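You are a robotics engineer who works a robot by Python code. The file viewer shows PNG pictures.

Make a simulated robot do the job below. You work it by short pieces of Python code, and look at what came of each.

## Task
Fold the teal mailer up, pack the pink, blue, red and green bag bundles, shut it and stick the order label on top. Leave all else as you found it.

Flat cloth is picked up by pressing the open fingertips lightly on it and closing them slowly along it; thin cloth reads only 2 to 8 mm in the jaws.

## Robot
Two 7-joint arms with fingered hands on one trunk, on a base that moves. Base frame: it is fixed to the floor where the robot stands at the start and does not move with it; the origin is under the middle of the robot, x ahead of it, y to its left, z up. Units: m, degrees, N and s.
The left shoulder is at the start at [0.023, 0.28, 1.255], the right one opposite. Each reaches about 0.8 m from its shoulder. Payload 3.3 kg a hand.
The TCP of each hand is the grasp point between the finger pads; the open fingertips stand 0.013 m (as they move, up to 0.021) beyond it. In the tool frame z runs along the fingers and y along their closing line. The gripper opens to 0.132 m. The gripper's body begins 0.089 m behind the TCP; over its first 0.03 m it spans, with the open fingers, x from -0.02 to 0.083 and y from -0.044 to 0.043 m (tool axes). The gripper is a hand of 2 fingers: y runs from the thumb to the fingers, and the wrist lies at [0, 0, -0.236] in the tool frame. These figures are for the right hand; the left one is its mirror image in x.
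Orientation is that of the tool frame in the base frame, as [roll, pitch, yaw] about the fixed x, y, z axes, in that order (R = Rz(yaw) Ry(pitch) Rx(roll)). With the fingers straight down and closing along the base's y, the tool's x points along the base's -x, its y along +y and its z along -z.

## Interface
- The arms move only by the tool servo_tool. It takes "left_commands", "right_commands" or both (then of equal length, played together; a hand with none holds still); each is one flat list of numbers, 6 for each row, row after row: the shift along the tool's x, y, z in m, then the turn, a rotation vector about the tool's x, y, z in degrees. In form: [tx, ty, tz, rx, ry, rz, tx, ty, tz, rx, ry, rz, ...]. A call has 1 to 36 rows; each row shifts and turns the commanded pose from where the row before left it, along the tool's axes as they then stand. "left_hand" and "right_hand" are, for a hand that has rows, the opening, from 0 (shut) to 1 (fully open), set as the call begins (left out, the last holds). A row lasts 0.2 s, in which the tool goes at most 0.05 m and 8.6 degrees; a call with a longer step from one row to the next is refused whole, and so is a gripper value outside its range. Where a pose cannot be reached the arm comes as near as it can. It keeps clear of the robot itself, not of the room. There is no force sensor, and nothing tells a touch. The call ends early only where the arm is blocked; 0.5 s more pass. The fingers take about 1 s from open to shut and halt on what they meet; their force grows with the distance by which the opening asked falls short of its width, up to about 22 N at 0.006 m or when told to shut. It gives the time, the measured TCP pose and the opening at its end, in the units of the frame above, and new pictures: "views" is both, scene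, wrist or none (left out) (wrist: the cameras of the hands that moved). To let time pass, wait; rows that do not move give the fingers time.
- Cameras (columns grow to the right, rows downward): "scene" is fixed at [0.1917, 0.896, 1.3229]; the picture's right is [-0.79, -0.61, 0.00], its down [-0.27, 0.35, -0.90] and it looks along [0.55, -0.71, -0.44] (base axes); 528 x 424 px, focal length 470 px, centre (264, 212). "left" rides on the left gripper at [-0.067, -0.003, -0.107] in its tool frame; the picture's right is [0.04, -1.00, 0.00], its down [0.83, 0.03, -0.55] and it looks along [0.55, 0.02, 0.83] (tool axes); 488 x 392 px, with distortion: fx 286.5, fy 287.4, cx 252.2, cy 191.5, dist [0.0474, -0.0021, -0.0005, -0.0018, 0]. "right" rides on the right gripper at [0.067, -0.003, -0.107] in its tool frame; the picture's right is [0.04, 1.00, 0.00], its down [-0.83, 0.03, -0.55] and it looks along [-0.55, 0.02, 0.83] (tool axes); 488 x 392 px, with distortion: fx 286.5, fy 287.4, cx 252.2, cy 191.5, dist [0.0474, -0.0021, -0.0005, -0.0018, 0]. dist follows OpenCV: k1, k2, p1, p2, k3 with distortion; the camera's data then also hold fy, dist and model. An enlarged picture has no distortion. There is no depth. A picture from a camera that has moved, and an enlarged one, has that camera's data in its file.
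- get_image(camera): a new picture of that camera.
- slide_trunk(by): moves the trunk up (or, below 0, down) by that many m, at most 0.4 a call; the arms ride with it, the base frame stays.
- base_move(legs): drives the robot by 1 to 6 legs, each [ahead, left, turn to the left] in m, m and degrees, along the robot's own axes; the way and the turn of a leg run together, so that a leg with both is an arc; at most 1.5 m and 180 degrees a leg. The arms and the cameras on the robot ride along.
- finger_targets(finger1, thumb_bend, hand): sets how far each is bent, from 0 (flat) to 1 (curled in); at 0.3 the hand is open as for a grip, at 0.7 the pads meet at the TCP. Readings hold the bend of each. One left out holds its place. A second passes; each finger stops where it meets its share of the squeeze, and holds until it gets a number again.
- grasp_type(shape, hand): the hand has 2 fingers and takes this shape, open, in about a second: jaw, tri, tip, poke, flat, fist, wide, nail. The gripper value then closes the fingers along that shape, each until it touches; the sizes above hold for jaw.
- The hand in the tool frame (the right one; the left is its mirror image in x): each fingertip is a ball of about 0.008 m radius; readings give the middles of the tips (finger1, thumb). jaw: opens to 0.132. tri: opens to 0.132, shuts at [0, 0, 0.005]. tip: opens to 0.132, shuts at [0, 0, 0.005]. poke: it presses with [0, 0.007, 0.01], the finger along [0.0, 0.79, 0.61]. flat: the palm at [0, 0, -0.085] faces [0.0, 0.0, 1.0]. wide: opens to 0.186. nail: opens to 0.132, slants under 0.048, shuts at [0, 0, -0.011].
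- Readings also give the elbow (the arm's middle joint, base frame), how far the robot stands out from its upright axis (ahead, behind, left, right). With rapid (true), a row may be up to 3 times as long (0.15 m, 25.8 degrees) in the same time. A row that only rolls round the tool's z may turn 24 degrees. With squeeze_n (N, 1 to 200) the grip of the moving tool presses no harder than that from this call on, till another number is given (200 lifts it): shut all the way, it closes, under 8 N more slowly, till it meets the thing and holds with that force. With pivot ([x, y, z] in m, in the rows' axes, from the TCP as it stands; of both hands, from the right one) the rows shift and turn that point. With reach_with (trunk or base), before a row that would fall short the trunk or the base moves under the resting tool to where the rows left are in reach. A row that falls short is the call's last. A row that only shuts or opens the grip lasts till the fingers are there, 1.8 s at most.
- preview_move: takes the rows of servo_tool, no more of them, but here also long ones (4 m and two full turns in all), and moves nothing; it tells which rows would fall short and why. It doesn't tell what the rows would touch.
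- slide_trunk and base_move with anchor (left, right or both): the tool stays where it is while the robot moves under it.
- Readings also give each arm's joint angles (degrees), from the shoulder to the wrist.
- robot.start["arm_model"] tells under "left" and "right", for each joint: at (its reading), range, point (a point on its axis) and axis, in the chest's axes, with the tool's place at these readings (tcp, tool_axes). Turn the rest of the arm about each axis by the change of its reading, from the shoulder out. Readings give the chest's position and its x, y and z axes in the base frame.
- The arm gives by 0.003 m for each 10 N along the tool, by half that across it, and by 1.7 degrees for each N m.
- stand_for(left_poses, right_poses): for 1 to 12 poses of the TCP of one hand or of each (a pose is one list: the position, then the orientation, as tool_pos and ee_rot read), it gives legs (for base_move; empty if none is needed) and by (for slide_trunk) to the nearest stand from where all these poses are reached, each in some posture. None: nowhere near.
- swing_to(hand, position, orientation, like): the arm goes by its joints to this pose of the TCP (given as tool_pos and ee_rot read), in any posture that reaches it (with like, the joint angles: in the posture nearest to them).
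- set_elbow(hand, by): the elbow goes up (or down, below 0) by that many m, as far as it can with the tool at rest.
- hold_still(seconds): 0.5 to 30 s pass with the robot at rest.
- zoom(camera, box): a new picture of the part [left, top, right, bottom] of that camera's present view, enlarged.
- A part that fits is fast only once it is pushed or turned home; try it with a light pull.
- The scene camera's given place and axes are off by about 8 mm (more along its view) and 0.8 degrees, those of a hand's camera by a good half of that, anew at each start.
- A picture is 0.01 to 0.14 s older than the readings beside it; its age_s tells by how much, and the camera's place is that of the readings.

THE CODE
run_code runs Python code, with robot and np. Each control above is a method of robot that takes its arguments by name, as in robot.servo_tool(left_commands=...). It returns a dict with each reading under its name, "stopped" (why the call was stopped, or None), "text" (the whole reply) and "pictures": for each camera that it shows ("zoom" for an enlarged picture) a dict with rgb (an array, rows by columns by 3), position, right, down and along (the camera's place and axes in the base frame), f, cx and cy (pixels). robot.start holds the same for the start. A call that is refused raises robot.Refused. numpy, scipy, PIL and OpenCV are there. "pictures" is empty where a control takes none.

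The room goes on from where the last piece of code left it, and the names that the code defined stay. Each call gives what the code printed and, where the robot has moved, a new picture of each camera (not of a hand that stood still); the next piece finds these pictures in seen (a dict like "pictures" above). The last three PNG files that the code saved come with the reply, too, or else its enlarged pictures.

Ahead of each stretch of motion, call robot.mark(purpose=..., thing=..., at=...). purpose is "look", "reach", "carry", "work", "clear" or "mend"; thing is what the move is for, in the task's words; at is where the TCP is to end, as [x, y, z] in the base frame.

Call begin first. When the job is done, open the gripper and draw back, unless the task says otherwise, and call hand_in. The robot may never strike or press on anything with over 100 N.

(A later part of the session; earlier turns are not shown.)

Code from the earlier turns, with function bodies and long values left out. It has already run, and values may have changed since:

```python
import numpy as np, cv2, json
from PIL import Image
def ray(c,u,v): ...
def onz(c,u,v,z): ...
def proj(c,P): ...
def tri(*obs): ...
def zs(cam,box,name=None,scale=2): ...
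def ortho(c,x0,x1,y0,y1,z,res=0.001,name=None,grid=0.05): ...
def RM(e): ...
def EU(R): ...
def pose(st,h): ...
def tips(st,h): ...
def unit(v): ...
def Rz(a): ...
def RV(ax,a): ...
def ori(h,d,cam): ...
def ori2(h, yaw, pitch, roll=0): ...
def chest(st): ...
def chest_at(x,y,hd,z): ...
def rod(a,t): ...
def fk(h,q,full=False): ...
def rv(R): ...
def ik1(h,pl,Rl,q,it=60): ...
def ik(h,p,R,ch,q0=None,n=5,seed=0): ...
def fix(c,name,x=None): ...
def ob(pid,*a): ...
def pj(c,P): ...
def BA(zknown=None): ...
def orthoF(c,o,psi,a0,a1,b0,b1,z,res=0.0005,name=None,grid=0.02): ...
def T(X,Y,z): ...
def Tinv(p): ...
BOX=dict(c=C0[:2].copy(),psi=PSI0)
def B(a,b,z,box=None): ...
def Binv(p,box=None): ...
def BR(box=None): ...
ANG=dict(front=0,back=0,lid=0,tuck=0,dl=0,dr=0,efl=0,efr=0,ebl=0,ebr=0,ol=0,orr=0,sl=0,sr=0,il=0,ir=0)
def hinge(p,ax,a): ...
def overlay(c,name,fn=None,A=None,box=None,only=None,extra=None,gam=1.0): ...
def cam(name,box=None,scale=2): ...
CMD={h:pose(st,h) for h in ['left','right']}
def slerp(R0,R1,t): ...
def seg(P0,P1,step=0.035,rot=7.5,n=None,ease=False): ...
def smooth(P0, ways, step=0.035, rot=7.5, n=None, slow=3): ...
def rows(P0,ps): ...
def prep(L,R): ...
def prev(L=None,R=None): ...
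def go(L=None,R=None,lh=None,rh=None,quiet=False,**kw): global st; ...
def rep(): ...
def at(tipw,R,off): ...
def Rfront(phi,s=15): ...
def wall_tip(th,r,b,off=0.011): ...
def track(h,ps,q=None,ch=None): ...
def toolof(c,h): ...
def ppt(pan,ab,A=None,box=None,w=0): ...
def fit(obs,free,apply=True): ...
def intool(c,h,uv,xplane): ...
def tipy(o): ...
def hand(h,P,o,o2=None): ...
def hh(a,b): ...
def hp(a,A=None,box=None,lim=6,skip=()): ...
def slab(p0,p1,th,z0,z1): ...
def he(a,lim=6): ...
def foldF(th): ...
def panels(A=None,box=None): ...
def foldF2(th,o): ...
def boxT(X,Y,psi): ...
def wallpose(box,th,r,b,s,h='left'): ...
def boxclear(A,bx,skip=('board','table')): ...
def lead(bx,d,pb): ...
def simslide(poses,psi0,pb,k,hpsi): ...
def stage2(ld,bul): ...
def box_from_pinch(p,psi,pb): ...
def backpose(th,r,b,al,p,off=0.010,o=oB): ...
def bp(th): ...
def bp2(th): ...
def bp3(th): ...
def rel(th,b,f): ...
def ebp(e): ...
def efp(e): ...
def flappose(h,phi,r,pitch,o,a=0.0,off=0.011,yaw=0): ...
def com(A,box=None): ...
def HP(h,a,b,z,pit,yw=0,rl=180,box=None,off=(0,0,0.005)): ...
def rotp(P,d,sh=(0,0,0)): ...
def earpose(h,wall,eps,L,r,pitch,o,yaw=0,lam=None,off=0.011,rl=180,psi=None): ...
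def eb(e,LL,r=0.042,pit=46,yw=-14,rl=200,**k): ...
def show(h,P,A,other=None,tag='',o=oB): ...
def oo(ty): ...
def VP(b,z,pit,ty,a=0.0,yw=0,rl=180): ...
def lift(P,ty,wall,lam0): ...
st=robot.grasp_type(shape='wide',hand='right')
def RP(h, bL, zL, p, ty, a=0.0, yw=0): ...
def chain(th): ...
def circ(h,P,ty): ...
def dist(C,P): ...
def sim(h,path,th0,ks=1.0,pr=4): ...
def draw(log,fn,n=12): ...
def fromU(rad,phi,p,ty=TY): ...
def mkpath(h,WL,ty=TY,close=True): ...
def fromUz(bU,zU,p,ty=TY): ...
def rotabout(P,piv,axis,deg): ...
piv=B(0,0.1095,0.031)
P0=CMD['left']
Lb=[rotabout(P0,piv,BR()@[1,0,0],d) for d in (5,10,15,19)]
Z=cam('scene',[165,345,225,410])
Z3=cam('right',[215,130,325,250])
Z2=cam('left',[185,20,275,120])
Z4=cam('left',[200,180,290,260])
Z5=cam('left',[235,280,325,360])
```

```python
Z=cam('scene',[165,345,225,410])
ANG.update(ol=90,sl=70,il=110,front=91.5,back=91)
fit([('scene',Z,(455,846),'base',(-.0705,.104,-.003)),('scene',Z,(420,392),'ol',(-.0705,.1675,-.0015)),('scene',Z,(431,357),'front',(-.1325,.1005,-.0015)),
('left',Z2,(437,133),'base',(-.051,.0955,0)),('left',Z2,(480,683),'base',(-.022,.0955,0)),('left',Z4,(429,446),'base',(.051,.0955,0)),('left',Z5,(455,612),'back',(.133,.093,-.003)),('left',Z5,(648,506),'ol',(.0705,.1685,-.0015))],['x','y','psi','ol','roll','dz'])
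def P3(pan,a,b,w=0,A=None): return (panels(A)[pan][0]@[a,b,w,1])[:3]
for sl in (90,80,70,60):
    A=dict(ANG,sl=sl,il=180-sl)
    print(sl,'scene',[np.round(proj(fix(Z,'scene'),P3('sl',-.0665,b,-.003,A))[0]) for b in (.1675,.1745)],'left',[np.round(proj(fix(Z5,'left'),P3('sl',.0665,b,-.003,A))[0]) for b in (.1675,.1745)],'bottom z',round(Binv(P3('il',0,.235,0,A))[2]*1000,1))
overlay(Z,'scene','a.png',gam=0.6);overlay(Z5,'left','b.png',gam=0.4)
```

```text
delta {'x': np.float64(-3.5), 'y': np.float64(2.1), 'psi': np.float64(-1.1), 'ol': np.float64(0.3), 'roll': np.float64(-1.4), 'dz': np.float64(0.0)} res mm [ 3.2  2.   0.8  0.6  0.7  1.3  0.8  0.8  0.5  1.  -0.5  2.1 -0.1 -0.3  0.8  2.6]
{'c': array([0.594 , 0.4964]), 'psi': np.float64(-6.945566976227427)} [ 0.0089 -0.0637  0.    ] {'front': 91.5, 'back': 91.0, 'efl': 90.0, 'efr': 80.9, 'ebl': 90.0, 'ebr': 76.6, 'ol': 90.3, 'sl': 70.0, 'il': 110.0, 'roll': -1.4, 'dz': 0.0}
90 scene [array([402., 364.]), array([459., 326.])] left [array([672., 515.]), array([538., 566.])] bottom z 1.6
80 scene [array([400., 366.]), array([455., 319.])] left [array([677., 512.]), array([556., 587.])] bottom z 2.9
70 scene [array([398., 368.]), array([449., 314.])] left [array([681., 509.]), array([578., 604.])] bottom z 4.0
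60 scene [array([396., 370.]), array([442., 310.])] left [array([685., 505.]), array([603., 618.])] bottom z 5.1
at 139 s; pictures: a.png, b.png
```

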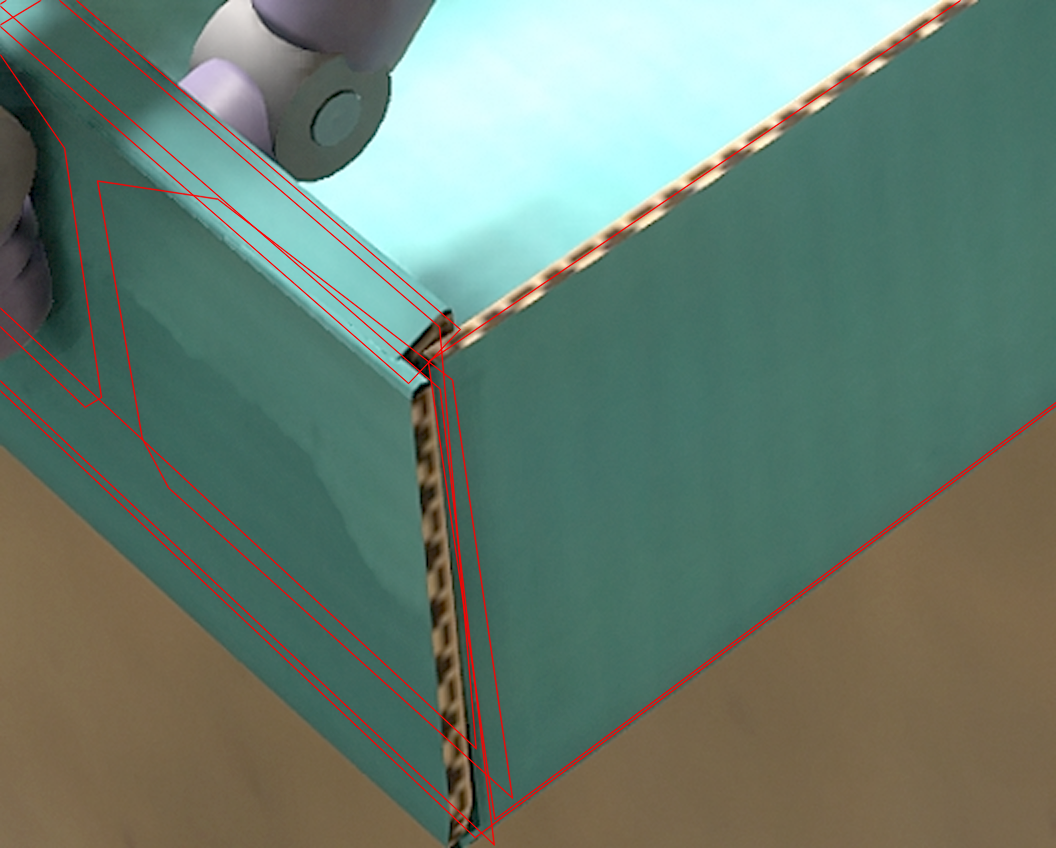

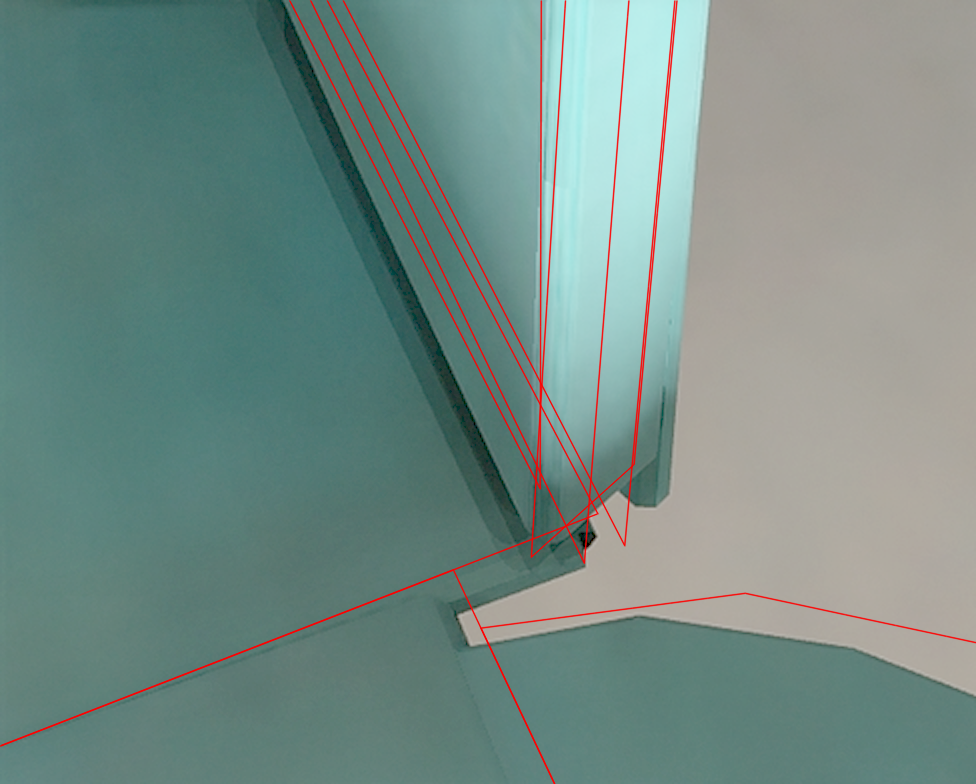

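```python
robot.mark(purpose='clear',thing='teal mailer: ease the pinch on the left wall',at=list(map(float,CMD['left'][0])))
go([(CMD['left'][0]+[0,0,0.002],CMD['left'][1])],None,lh=0.19)
print([np.round(Binv(t),4) for t in tips(st,'left')])
Z=cam('scene',[165,345,225,410]);Image.fromarray((255*(Z['rgb']/255.)**0.6).astype(np.uint8)).save('a.png')
Z2=cam('left',[185,20,275,120]);Image.fromarray((255*np.clip(Z2['rgb']/160.,0,1)**0.5).astype(np.uint8)).save('b.png')
Z3=cam('right',[215,130,325,250]);Image.fromarray((255*(Z3['rgb']/255.)**0.5).astype(np.uint8)).save('c.png')
```

```text
t 140.0 chest [0.2541, 0.4207, 1.2599] stopped None
  left [0.6062 0.5929 0.8469] err mm [-1.7 -1.5 -0.5] deg [ 0.1  0.2 -0.2] gap 0.0222 q [91.6, 2.8, -123.7, 94.0, -75.4, -1.3, 90.6] el [0.5884, 0.6597, 1.2501]
  right [0.5911 0.4057 0.8384] err mm [-1.3 -0.2  0.6] deg [ 0.1 -0.  -0.2] gap 0.1412 q [65.0, 26.0, -113.0, 89.8, -6.8, 7.7, -34.5] el [0.4701, 0.0166, 1.1311]
[array([0.0003, 0.0861, 0.0277]), array([-0.0003,  0.1174,  0.0361])]
at 140 s; pictures: scene, left, a.png, b.png, c.png
```

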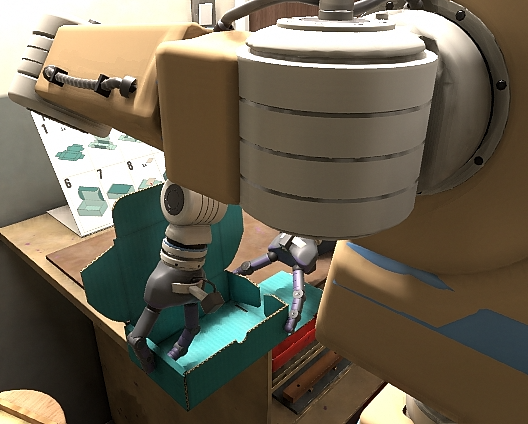

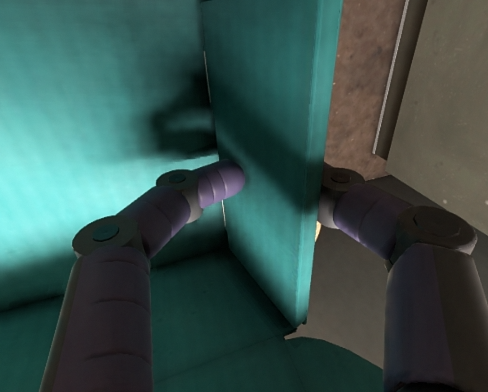

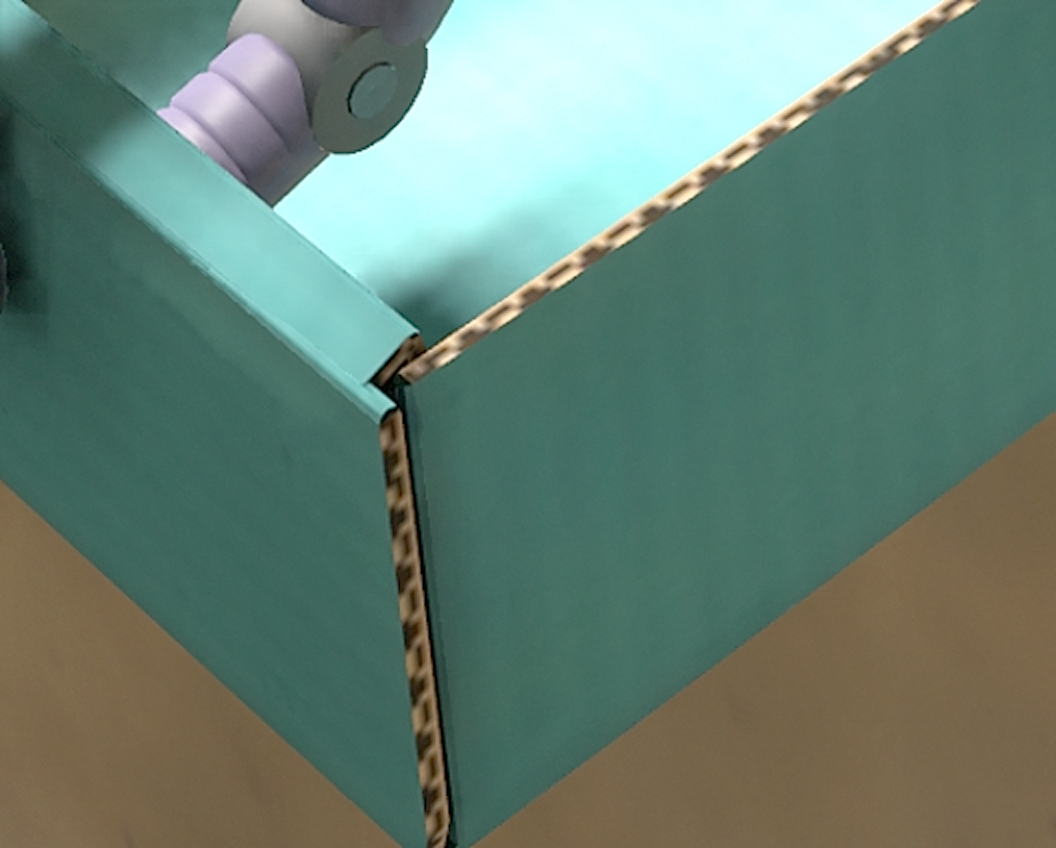

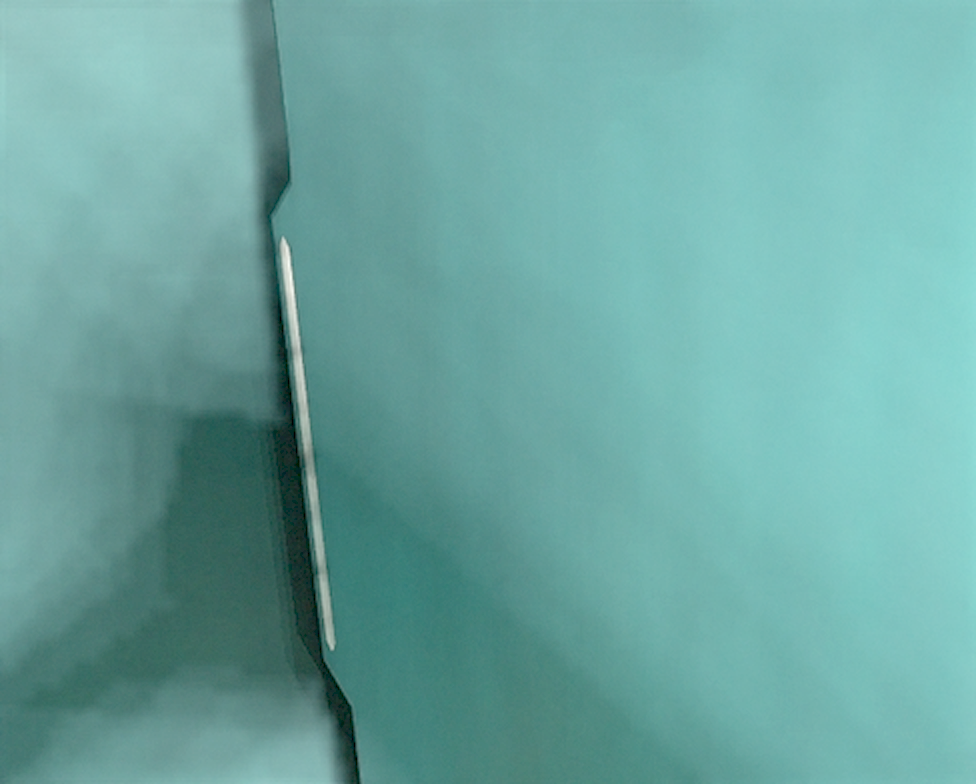

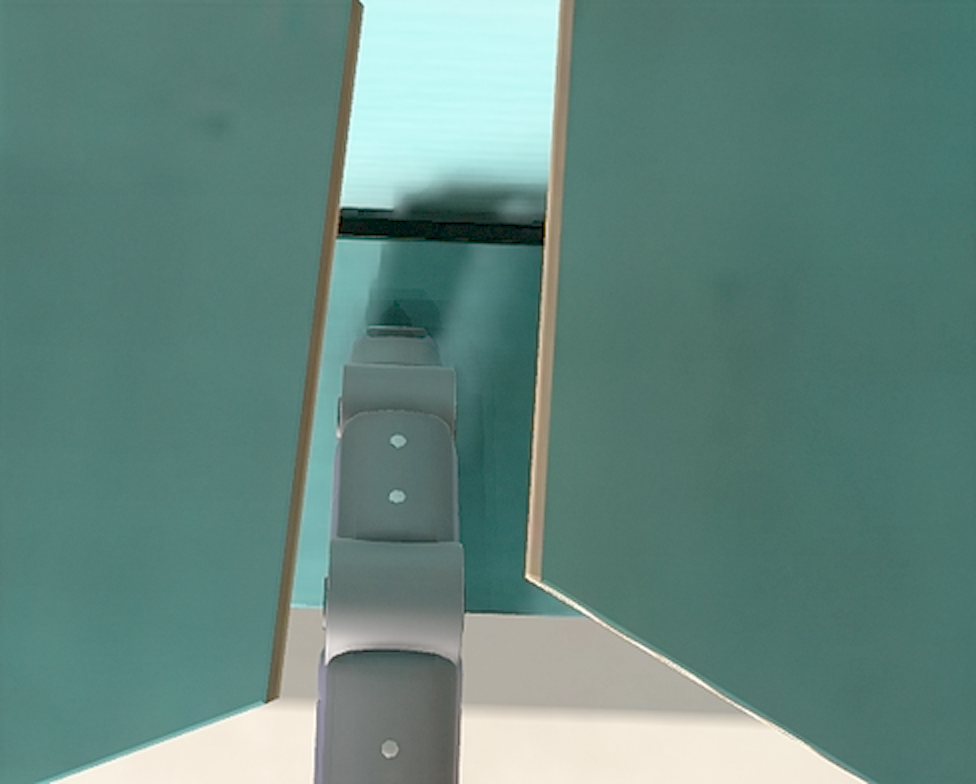

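```python
ANG.update(ol=88,sl=68,il=100)
S=cam('scene',[100,240,340,420]);overlay(S,'scene','a.png',gam=0.7);Rc=cam('right');overlay(Rc,'right','c.png',gam=0.6);Lc=cam('left');overlay(Lc,'left','b.png',gam=0.6)
```

```text
at 140 s; pictures: a.png, c.png, b.png
```

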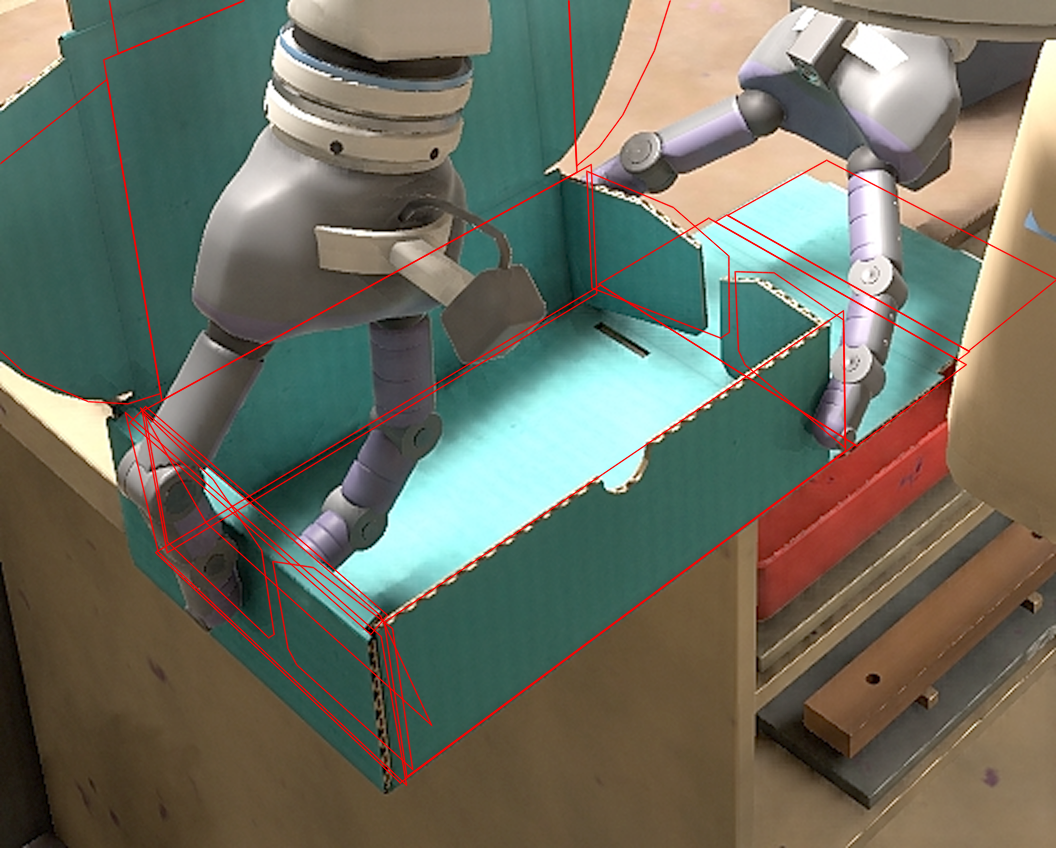

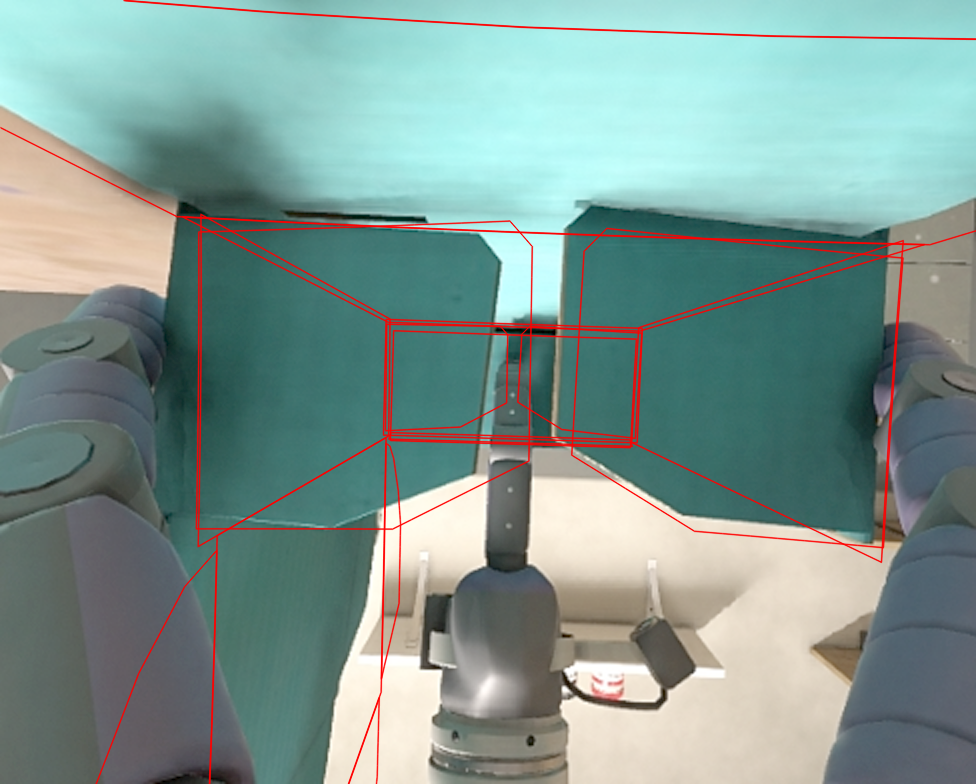

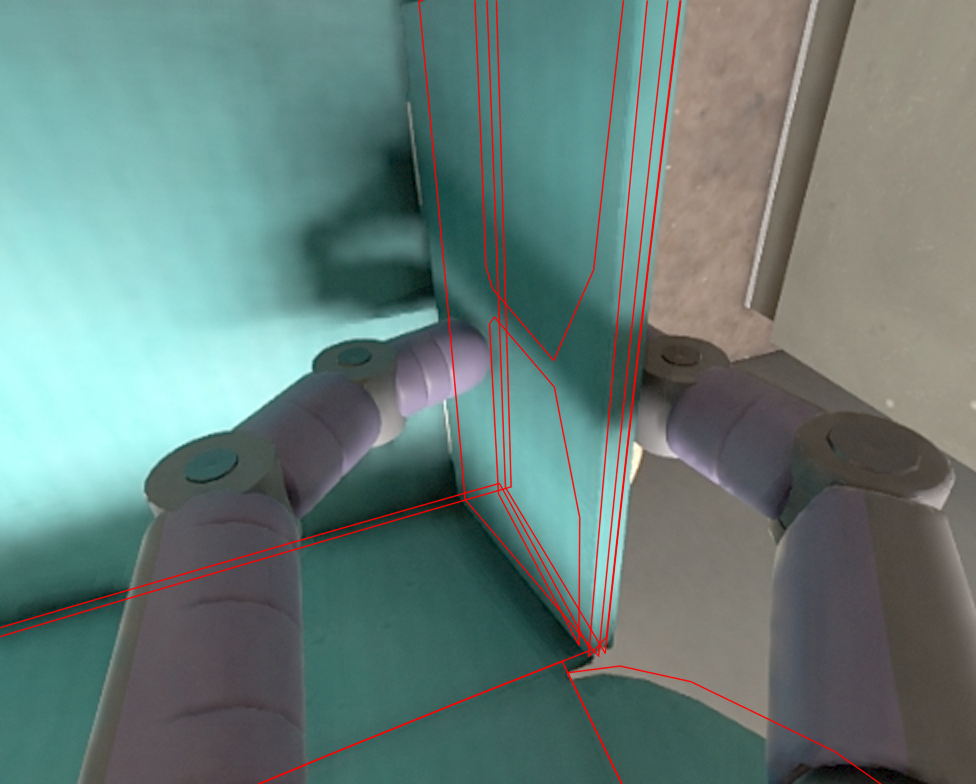

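```python
ANG.update(roll=0.01,back=88)
fit([('scene',S,(388,793),'base',(-.0705,.104,-.003)),('scene',S,(373,638),'ol',(-.0705,.1675,-.0015)),('scene',S,(379,625),'front',(-.1325,.1005,-.0015)),('scene',S,(597,324),'base',(.051,-.0975)),('scene',S,(648,354),'base',(.022,-.0975)),
('scene',S,(825,320),'front',(-.1325,-.1005,-.0015)),('scene',S,(722,280),'efr',(-.114,-.166,-.0015)),('scene',S,(701,246),'ebr',(.114,-.166,-.0015)),('scene',S,(66,35),'lid',(.267,.093,-.0015)),
('right',Rc,(554,436),'efr',(-.114,-.166,-.0015)),('right',Rc,(475,473),'ebr',(.114,-.166,-.0015)),('right',Rc,(566,228),'efr',(-.077,-.166,-.003)),('right',Rc,(499,263),'ebr',(.077,-.166,-.003)),('right',Rc,(871,545),'front',(-.1325,-.1005,-.003)),('right',Rc,(887,229),'front',(-.0715,-.1005,-.003)),('right',Rc,(180,203),'back',(.0715,-.1005,-.003)),
('right',Rc,(285,214),'base',(.051,-.0975)),('right',Rc,(426,220),'base',(.022,-.0975)),('left',Lc,(568,673),'back',(.133,.093,-.003)),('left',Lc,(610,646),'ol',(.0705,.1685,-.0015))],['x','y','psi','front','back','lid','efr','ebr','ol','roll'])
print([np.round(Binv(t),4) for t in tips(st,'right')],[np.round(Binv(t),4) for t in tips(st,'left')])
```

```text
delta {'x': np.float64(3.5), 'y': np.float64(4.1), 'psi': np.float64(0.7), 'front': np.float64(-0.4), 'back': np.float64(-3.8), 'lid': np.float64(1.9), 'efr': np.float64(0.5), 'ebr': np.float64(2.6), 'ol': np.float64(2.1), 'roll': np.float64(-0.1)} res mm [ 0.7  0.8  0.3 -0.7 -0.1  0.6  2.7 -0.7  2.3 -0.1  3.4  0.5  0.6 -0.   0.4  0.1 -0.4  1.  -0.7 -1.4 -0.2 -0.8 -0.7  0.   0.1  0.4 -0.1 -2.4 -0.6
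  0.7 -0.8  0.7  0.2 -0.   0.2 -0.   1.8  2.8  2.2  3.1]
{'c': array([0.5975, 0.5006]), 'psi': np.float64(-6.250069247598988)} [ 0.0119 -0.0592  0.    ] {'front': 91.1, 'back': 84.2, 'lid': 1.9, 'efl': 90.0, 'efr': 81.4, 'ebl': 90.0, 'ebr': 79.2, 'ol': 90.1, 'sl': 68.0, 'il': 100.0, 'roll': -0.1, 'dz': 0.0}
[array([-0.0761, -0.0917,  0.0237]), array([ 0.0819, -0.0943,  0.0231])] [array([-0.0016,  0.0816,  0.0277]), array([-0.0019,  0.1129,  0.0361])]
at 140 s; pictures: none, as the robot has not moved
```

```python
Pp=HP('left',-0.001,0.0925,0.027,78,0,90)
robot.mark(purpose='mend',thing='teal mailer: pinch the left wall shut again',at=list(map(float,Pp[0])))
Lb=seg(CMD['left'],Pp,rot=7)
go(Lb+[Pp],[CMD['right']],lh=0.0,rh=0.76,squeeze_n=16)
print([np.round(Binv(t),4) for t in tips(st,'right')],[np.round(Binv(t),4) for t in tips(st,'left')])
BOX['c']=BOX['c']+(BR()@[0,-0.007,0])[:2];ANG.update(back=90,il=110,sl=70)
S=cam('scene',[100,240,340,420]);overlay(S,'scene','a.png',gam=0.7);Rc=cam('right');overlay(Rc,'right','c.png',gam=0.6);Lc=cam('left');overlay(Lc,'left','b.png',gam=0.6)
```

```text
t 142.0 chest [0.2529, 0.4226, 1.2611] stopped None
  left [0.6054 0.5947 0.8463] err mm [-1.3  1.   1.2] deg [ 0.5 -0.1 -0. ] gap 0.0158 q [89.9, 35.9, -118.7, 108.0, -51.5, -5.1, 68.0] el [0.5607, 0.8237, 1.2422]
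  right [0.5905 0.4041 0.8397] err mm [-1.9 -1.8  1.9] deg [-0.  -0.1 -0.1] gap 0.1389 q [65.1, 26.3, -113.1, 89.8, -6.9, 7.9, -34.7] el [0.4718, 0.0117, 1.1338]
[array([-0.0742, -0.0943,  0.0255]), array([ 0.0793, -0.0955,  0.0247])] [array([-0.0019,  0.0858,  0.0324]), array([-0.0018,  0.1075,  0.0286])]
at 142 s; pictures: scene, left, a.png, c.png, b.png
```

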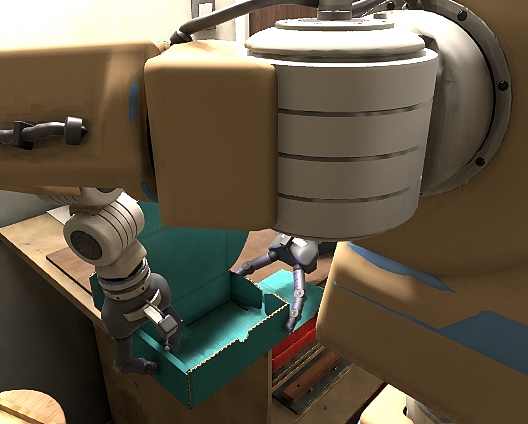

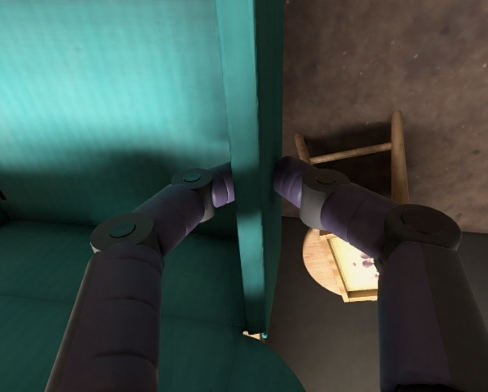

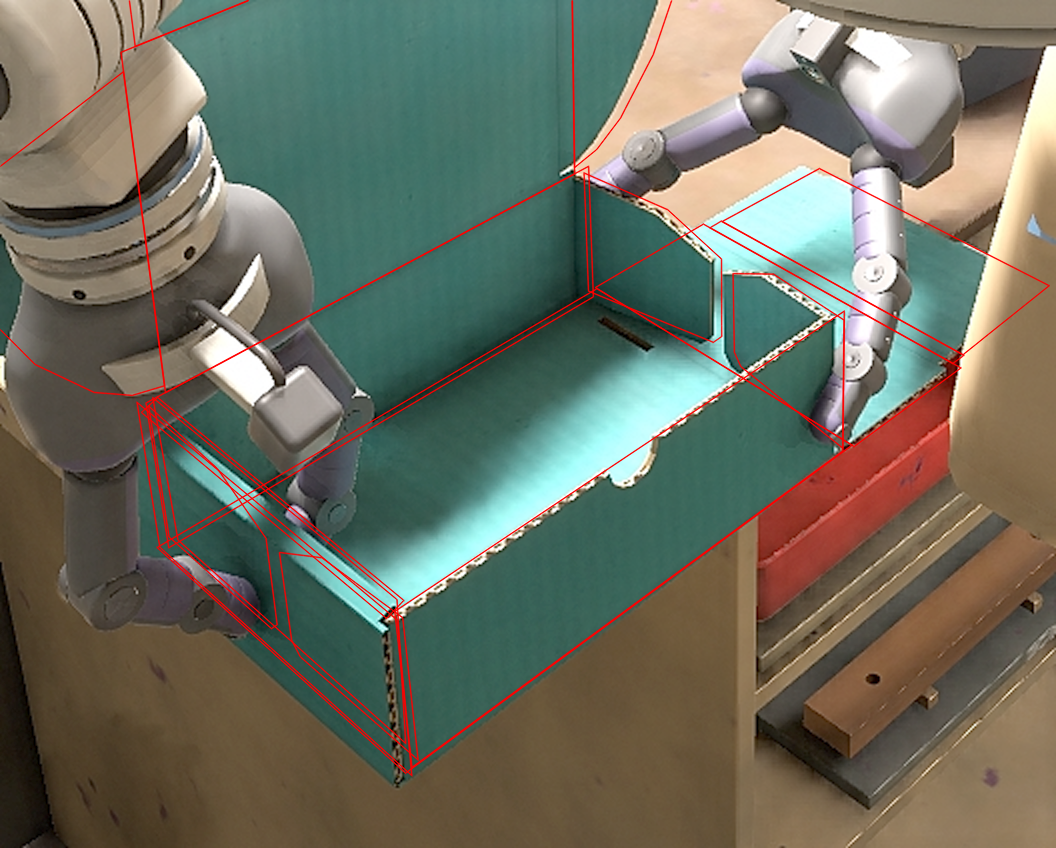

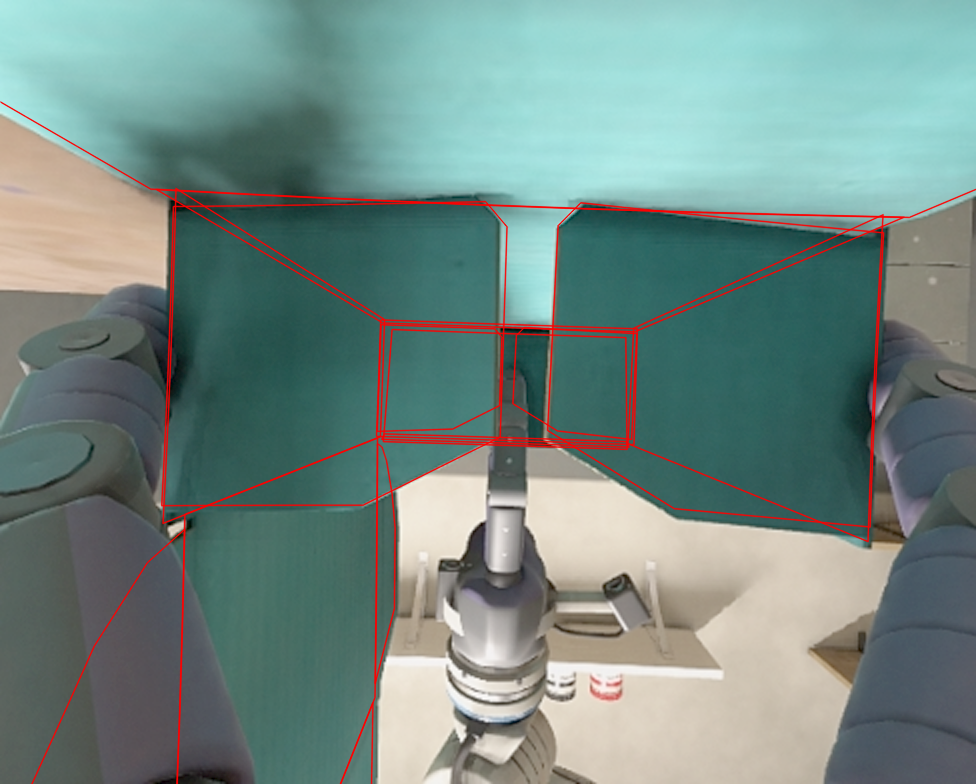

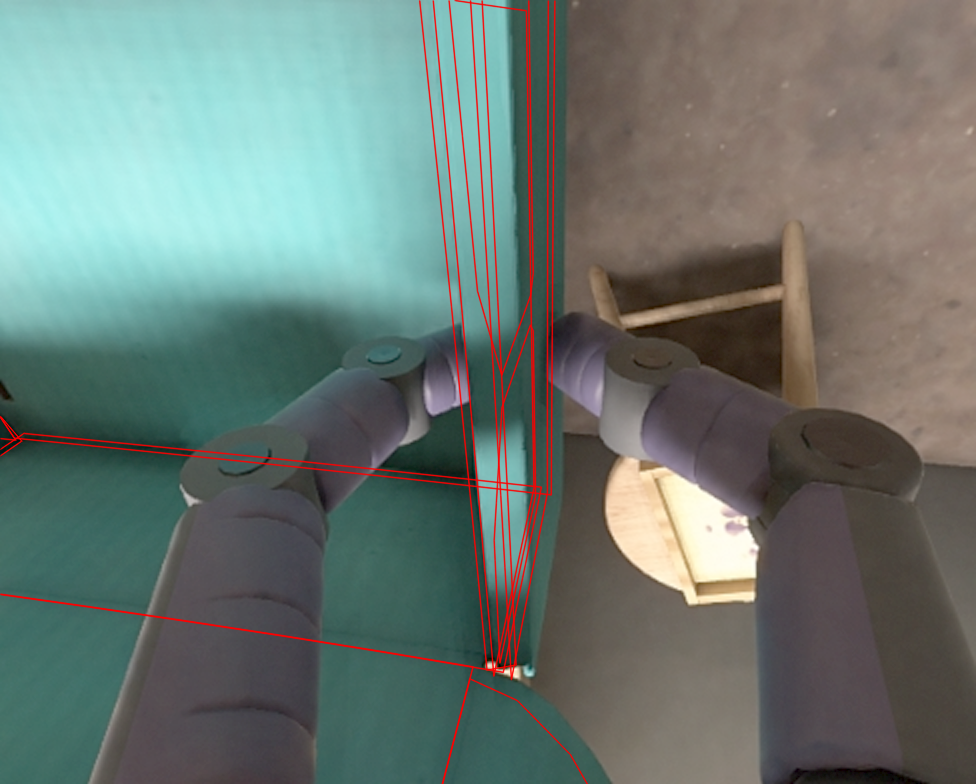

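```python
BOX['c']=BOX['c']+(BR()@[0,0.003,0])[:2]
d=T(0.006,-0.053,0)-T(0,0,0);d[2]=0
def shift(P,v): return (P[0]+np.array(v),P[1])
fr=[(0.12,0.003),(0.4,0.005),(0.7,0.005),(0.92,0.003),(1.0,0.0)]
Lb=[shift(CMD['left'],d*f+[0,0,z-0.0005*f]) for f,z in fr];Rb=[shift(CMD['right'],d*f+[0,0,z+0.001*f]) for f,z in fr]
print(he(hand('right',Rb[-1],1.1),25),boxclear(ANG,dict(c=BOX['c']+d[:2],psi=BOX['psi'])))
robot.mark(purpose='carry',thing='teal mailer: onto the board',at=list(map(float,Lb[-1][0])))
go(Lb,Rb)
BOX['c']=BOX['c']+d[:2]
print([np.round(Binv(t),4) for t in tips(st,'right')],[np.round(Binv(t),4) for t in tips(st,'left')])
S=cam('scene',[120,220,360,400]);overlay(S,'scene','a.png',gam=0.7);Rc=cam('right');overlay(Rc,'right','c.png',gam=0.6);Lc=cam('left');overlay(Lc,'left','b.png',gam=0.6)
```

```text
[('board', 'cam', 14), ('table', 'cam', 24)] {'printer': 20}
t 143.5 chest [0.254, 0.4222, 1.2588] stopped None
  left [0.6079 0.5418 0.8472] err mm [0.4 1.5 2.6] deg [ 0.4 -0.1 -0. ] gap 0.0153 q [89.5, 26.2, -117.2, 104.8, -51.9, -5.3, 75.1] el [0.5744, 0.7784, 1.2405]
  right [0.5905 0.3528 0.8413] err mm [-2.7  0.2  2.5] deg [-0.  -0.1 -0.2] gap 0.1299 q [66.3, 34.0, -114.0, 91.7, -7.1, 13.2, -37.4] el [0.4542, -0.022, 1.1416]
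[array([-0.0749, -0.0873,  0.0262]), array([ 0.0779, -0.0882,  0.0254])] [array([-0.0009,  0.0922,  0.0338]), array([-0.0006,  0.1113,  0.028 ])]
at 144 s; pictures: scene, right, left, a.png, c.png, b.png
```

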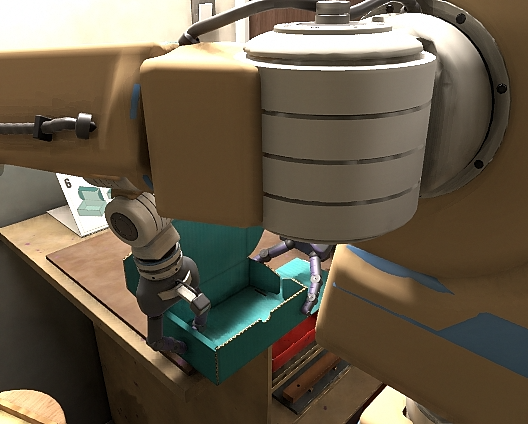

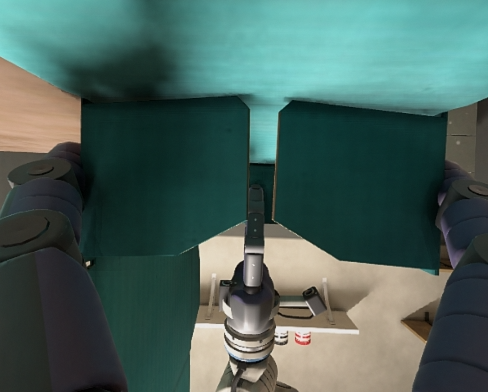

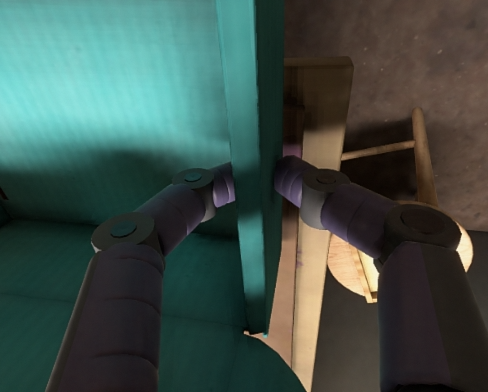

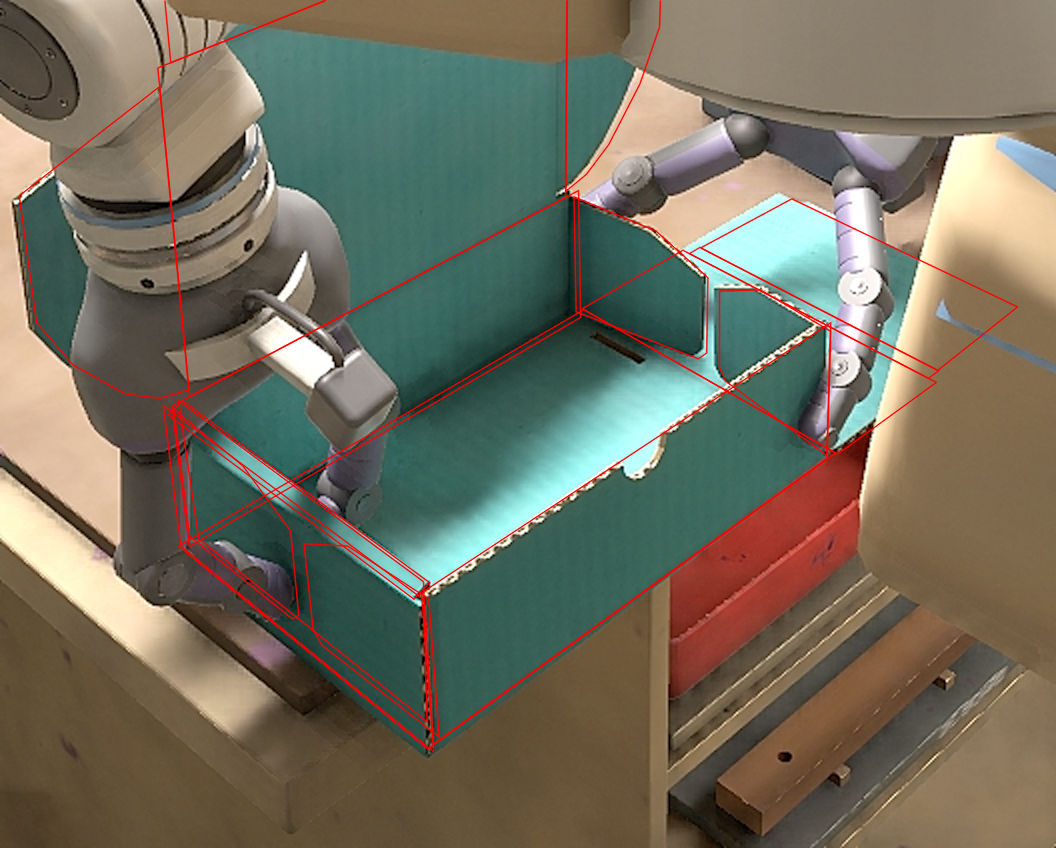

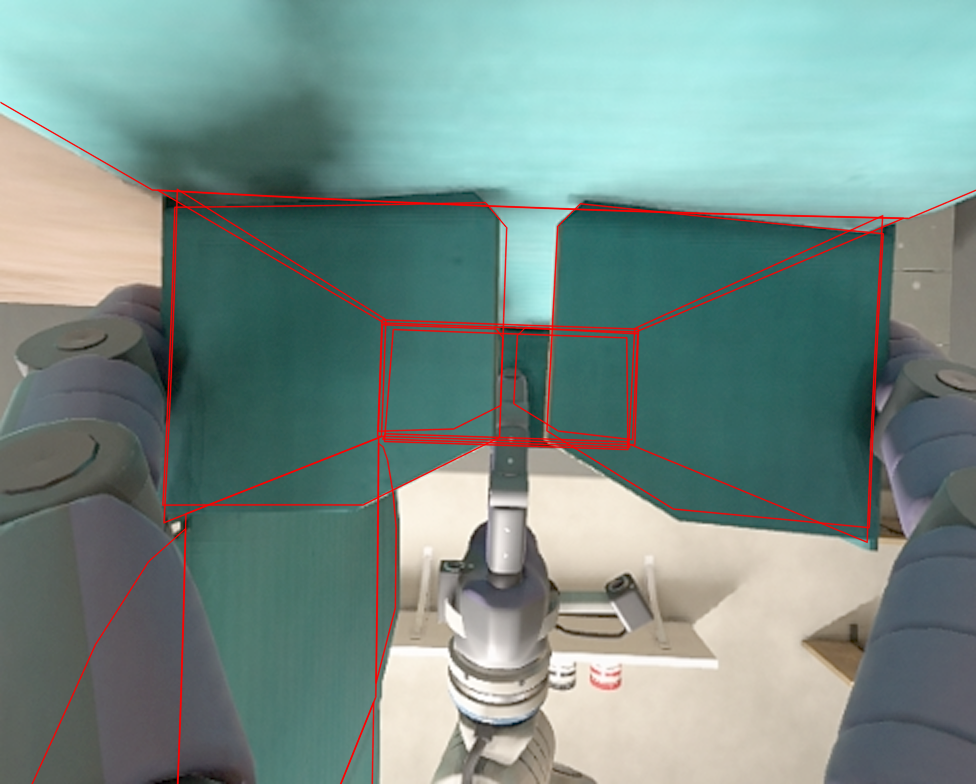

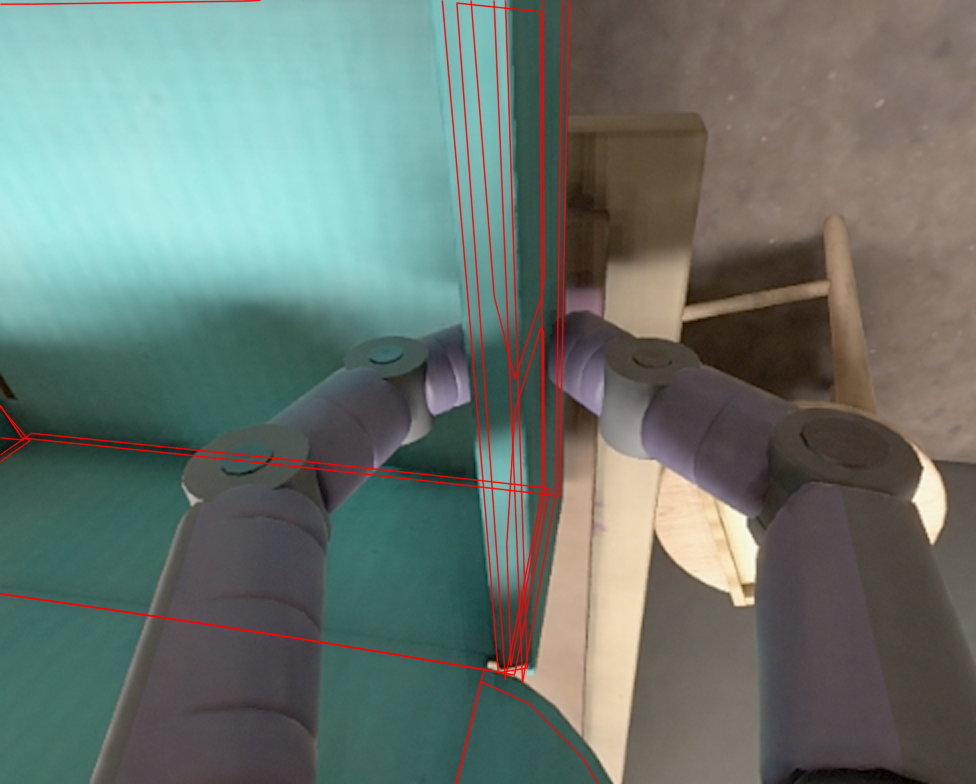

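```python
oP=0.27
HLp=hand('left',pose(st,'left'),0.06)
for pit in (35,42,50):
    P=HP('right',-0.001,0.0975,0.072,pit);a=hand('right',P,oP);print(pit,hh(a,HLp),hp(a,lim=8),ik('right',P[0],P[1],chest(st),np.array(st['right_joint angles'])))
Pout=HP('right',0.0,-0.165,0.075,40)
Ra=smooth(CMD['right'],[shift(CMD['right'],BR()@[0,-0.03,0.008]),Pout],step=0.03,slow=1)
for P in Ra: a=hand('right',P,1.4);print(np.round(Binv(P[0]),3),hp(a,lim=6),he(a,15))
Rb=smooth(Pout,[HP('right',-0.002,-0.10,0.115,42),HP('right',-0.002,0.02,0.105,42),HP('right',-0.001,0.0965,0.084,42)],step=0.035,slow=3)
for P in Rb: a=hand('right',P,oP);print(np.round(Binv(P[0]),3),hp(a,lim=8),he(a,15),hh(a,HLp))
prev(None,Ra+Rb)
```

```text
35 (15, 'th l2', 'f1 l1') [('lid', 'th l0', 8), ('ol', 'f1 tip', 3), ('sl', 'th tip', -2), ('il', 'f1 tip', 0)] (29, array([ 56,   6, -84,  78, -34,  -4, -39]), array([0.48, 0.11, 1.09]))
42 (16, 'th l2', 'f1 l1') [('lid', 'th l0', 8), ('ol', 'th tip', 3), ('sl', 'f1 tip', -2), ('il', 'f1 tip', 0)] (25, array([ 61,   2, -86,  77, -40,  -8, -33]), array([0.5 , 0.13, 1.12]))
50 (16, 'th l1', 'f1 l0') [('lid', 'th l0', 7), ('ol', 'f1 tip', 3), ('sl', 'th tip', -2), ('il', 'f1 tip', 0)] (20, array([ 67,  -3, -89,  74, -46,  -9, -25]), array([0.51, 0.16, 1.14]))
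[ 0.005 -0.116  0.035] [] [('label', 'cam', 9)]
[ 0.003 -0.139  0.05 ] [] [('label', 'cam', -4)]
[ 0.001 -0.159  0.069] [] [('label', 'cam', -7)]
[ 0.    -0.169  0.078] [] [('label', 'cam', 3)]
[-0.001 -0.141  0.095] [] [] (187, 'f1 tip', 'f1 l0')
[-0.002 -0.113  0.111] [('dr', 'th l0', 7)] [] (161, 'th tip', 'f1 l0')
[-0.002 -0.082  0.116] [('dr', 'th l0', 7)] [] (131, 'th tip', 'f1 l0')
[-0.002 -0.05   0.114] [('lid', 'th l0', 7)] [] (99, 'th tip', 'f1 l0')
[-0.002 -0.017  0.111] [('lid', 'th l0', 7)] [] (68, 'th tip', 'f1 l0')
[-0.002  0.015  0.107] [('lid', 'th l0', 7)] [] (39, 'th tip', 'f1 l0')
[-0.002  0.046  0.1  ] [('lid', 'th l0', 7)] [] (13, 'th tip', 'f1 l0')
[-0.001  0.069  0.094] [('lid', 'th l0', 7)] [] (6, 'th tip', 'f1 l0')
[-0.001  0.085  0.089] [('lid', 'th l0', 7)] [] (11, 'th l2', 'f1 l0')
[-0.001  0.093  0.087] [('lid', 'th l0', 7)] [] (14, 'th l2', 'f1 l0')
14 rows | every row is in reach
right fingertips at the last pose, as now bent (base frame): [[0.528, 0.546, 0.901], [0.681, 0.531, 0.899]]
at 144 s; pictures: scene
```

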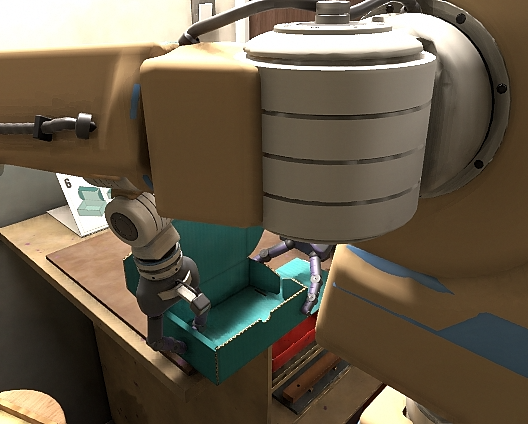

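```python
print([np.round(Binv([x,y,0.886]),3) for x,y in [(0.578,0.169),(0.561,0.095),(0.689,0.144),(0.609,0.186)]])
Pout=HP('right',-0.008,-0.140,0.055,56)
Ra=smooth(CMD['right'],[HP('right',-0.002,-0.108,0.026,42),Pout],step=0.02,rot=7,slow=1)
for P in Ra: a=hand('right',P,1.4);print(np.round(Binv(P[0]),3),hp(a,lim=8),he(a,20))
for o in (1.2,1.0,0.8,0.5,oP): a=hand('right',Pout,o);print(o,hp(a,lim=10),he(a,20))
Rb=smooth(Pout,[HP('right',-0.004,-0.125,0.098,52),HP('right',-0.002,-0.07,0.105,46),HP('right',-0.002,0.03,0.092,42),HP('right',-0.001,0.0965,0.083,42)],step=0.035,slow=3)
for P in Rb: a=hand('right',P,oP);print(np.round(Binv(P[0]),3),hp(a,lim=8),he(a,20),hh(a,HLp))
```

```text
[array([ 0.01 , -0.275,  0.073]), array([ 0.001, -0.35 ,  0.073]), array([ 0.123, -0.288,  0.073]), array([ 0.039, -0.255,  0.073])]
[-0.    -0.108  0.03 ] [] [('label', 'cam', 19)]
[-0.004 -0.123  0.04 ] [] [('label', 'cam', 8)]
[-0.007 -0.136  0.053] [] [('label', 'cam', 14)]
[-0.008 -0.143  0.059] [] []
1.2 [] []
1.0 [] []
0.8 [] []
0.5 [] []
0.27 [] []
[-0.005 -0.132  0.088] [] [] (178, 'th tip', 'f1 l0')
[-0.003 -0.107  0.104] [] [] (154, 'th tip', 'f1 l0')
[-0.002 -0.076  0.107] [('dr', 'th l0', 8)] [] (124, 'th tip', 'f1 l0')
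[-0.002 -0.045  0.105] [('lid', 'th l0', 8)] [] (94, 'th tip', 'f1 l0')
[-0.002 -0.015  0.101] [('lid', 'th l0', 8)] [] (64, 'th tip', 'f1 l0')
[-0.002  0.016  0.097] [('lid', 'th l0', 8)] [] (35, 'th tip', 'f1 l0')
[-0.002  0.047  0.093] [('lid', 'th l0', 8)] [] (11, 'th tip', 'f1 l0')
[-0.001  0.07   0.089] [('lid', 'th l0', 7)] [] (7, 'th tip', 'f1 l0')
[-0.001  0.085  0.087] [('lid', 'th l0', 7)] [] (11, 'th l2', 'f1 l0')
[-0.001  0.093  0.086] [('lid', 'th l0', 7)] [] (14, 'th l2', 'f1 l0')
at 144 s; pictures: none, as the robot has not moved
```

```python
Pout=HP('right',-0.014,-0.134,0.058,60)
Ra=smooth(CMD['right'],[HP('right',-0.003,-0.106,0.026,47),Pout],step=0.02,rot=7,slow=1)
for P in Ra: a=hand('right',P,1.4);print(np.round(Binv(P[0]),3),hp(a,lim=8),he(a,20))
print(hp(hand('right',Pout,0.6),lim=12),hp(hand('right',Pout,oP),lim=12))
robot.mark(purpose='clear',thing='teal mailer: let go of the front and back walls',at=list(map(float,Pout[0])))
go(None,[CMD['right']]+Ra,rh=1.0,squeeze_n=200,quiet=True)
st=robot.grasp_type(shape='jaw',hand='right')
Rb=smooth(Pout,[HP('right',-0.008,-0.128,0.096,55),HP('right',-0.002,-0.07,0.105,46),HP('right',-0.002,0.03,0.092,42),HP('right',-0.001,0.0965,0.083,42)],step=0.035,slow=3)
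robot.mark(purpose='reach',thing='teal mailer: top of the left wall',at=list(map(float,Rb[-1][0])))
go(None,[shift(Pout,[0,0,0.004]),shift(Pout,[0,0,0.008]),shift(Pout,[0,0,0.012]),shift(Pout,[0,0,0.016])],rh=oP)
print(st['right_fingertips'],st['left_fingertips'])
```

```text
[ 0.001 -0.099  0.028] [] []
[-0.003 -0.109  0.032] [] []
[-0.007 -0.12   0.043] [] [('label', 'cam', 17)]
[-0.012 -0.131  0.056] [] []
[-0.014 -0.136  0.062] [] []
[] []
t 148.4 chest [0.2543, 0.4227, 1.2599] stopped None
  left [0.6075 0.5403 0.8464] err mm [ 0.  -0.   1.8] deg [ 0.1 -0.1 -0. ] gap 0.0159 q [89.2, 26.0, -117.3, 104.5, -51.6, -5.4, 74.9] el [0.5779, 0.7775, 1.2412]
  right [0.5669 0.3086 0.8922] err mm [-2.2 -0.5  0.7] deg [-0.  -0.1  0.1] gap 0.0694 q [89.4, 31.9, -115.4, 113.1, -36.6, -4.5, -14.5] el [0.4862, -0.0158, 1.2403]
[[0.0001, 0.0366, 0.0062], [0.0002, -0.0461, 0.0052]] [[-0.0001, 0.0067, 0.0016], [-0.0007, -0.014, 0.0019]]
at 149 s; pictures: scene, right
```

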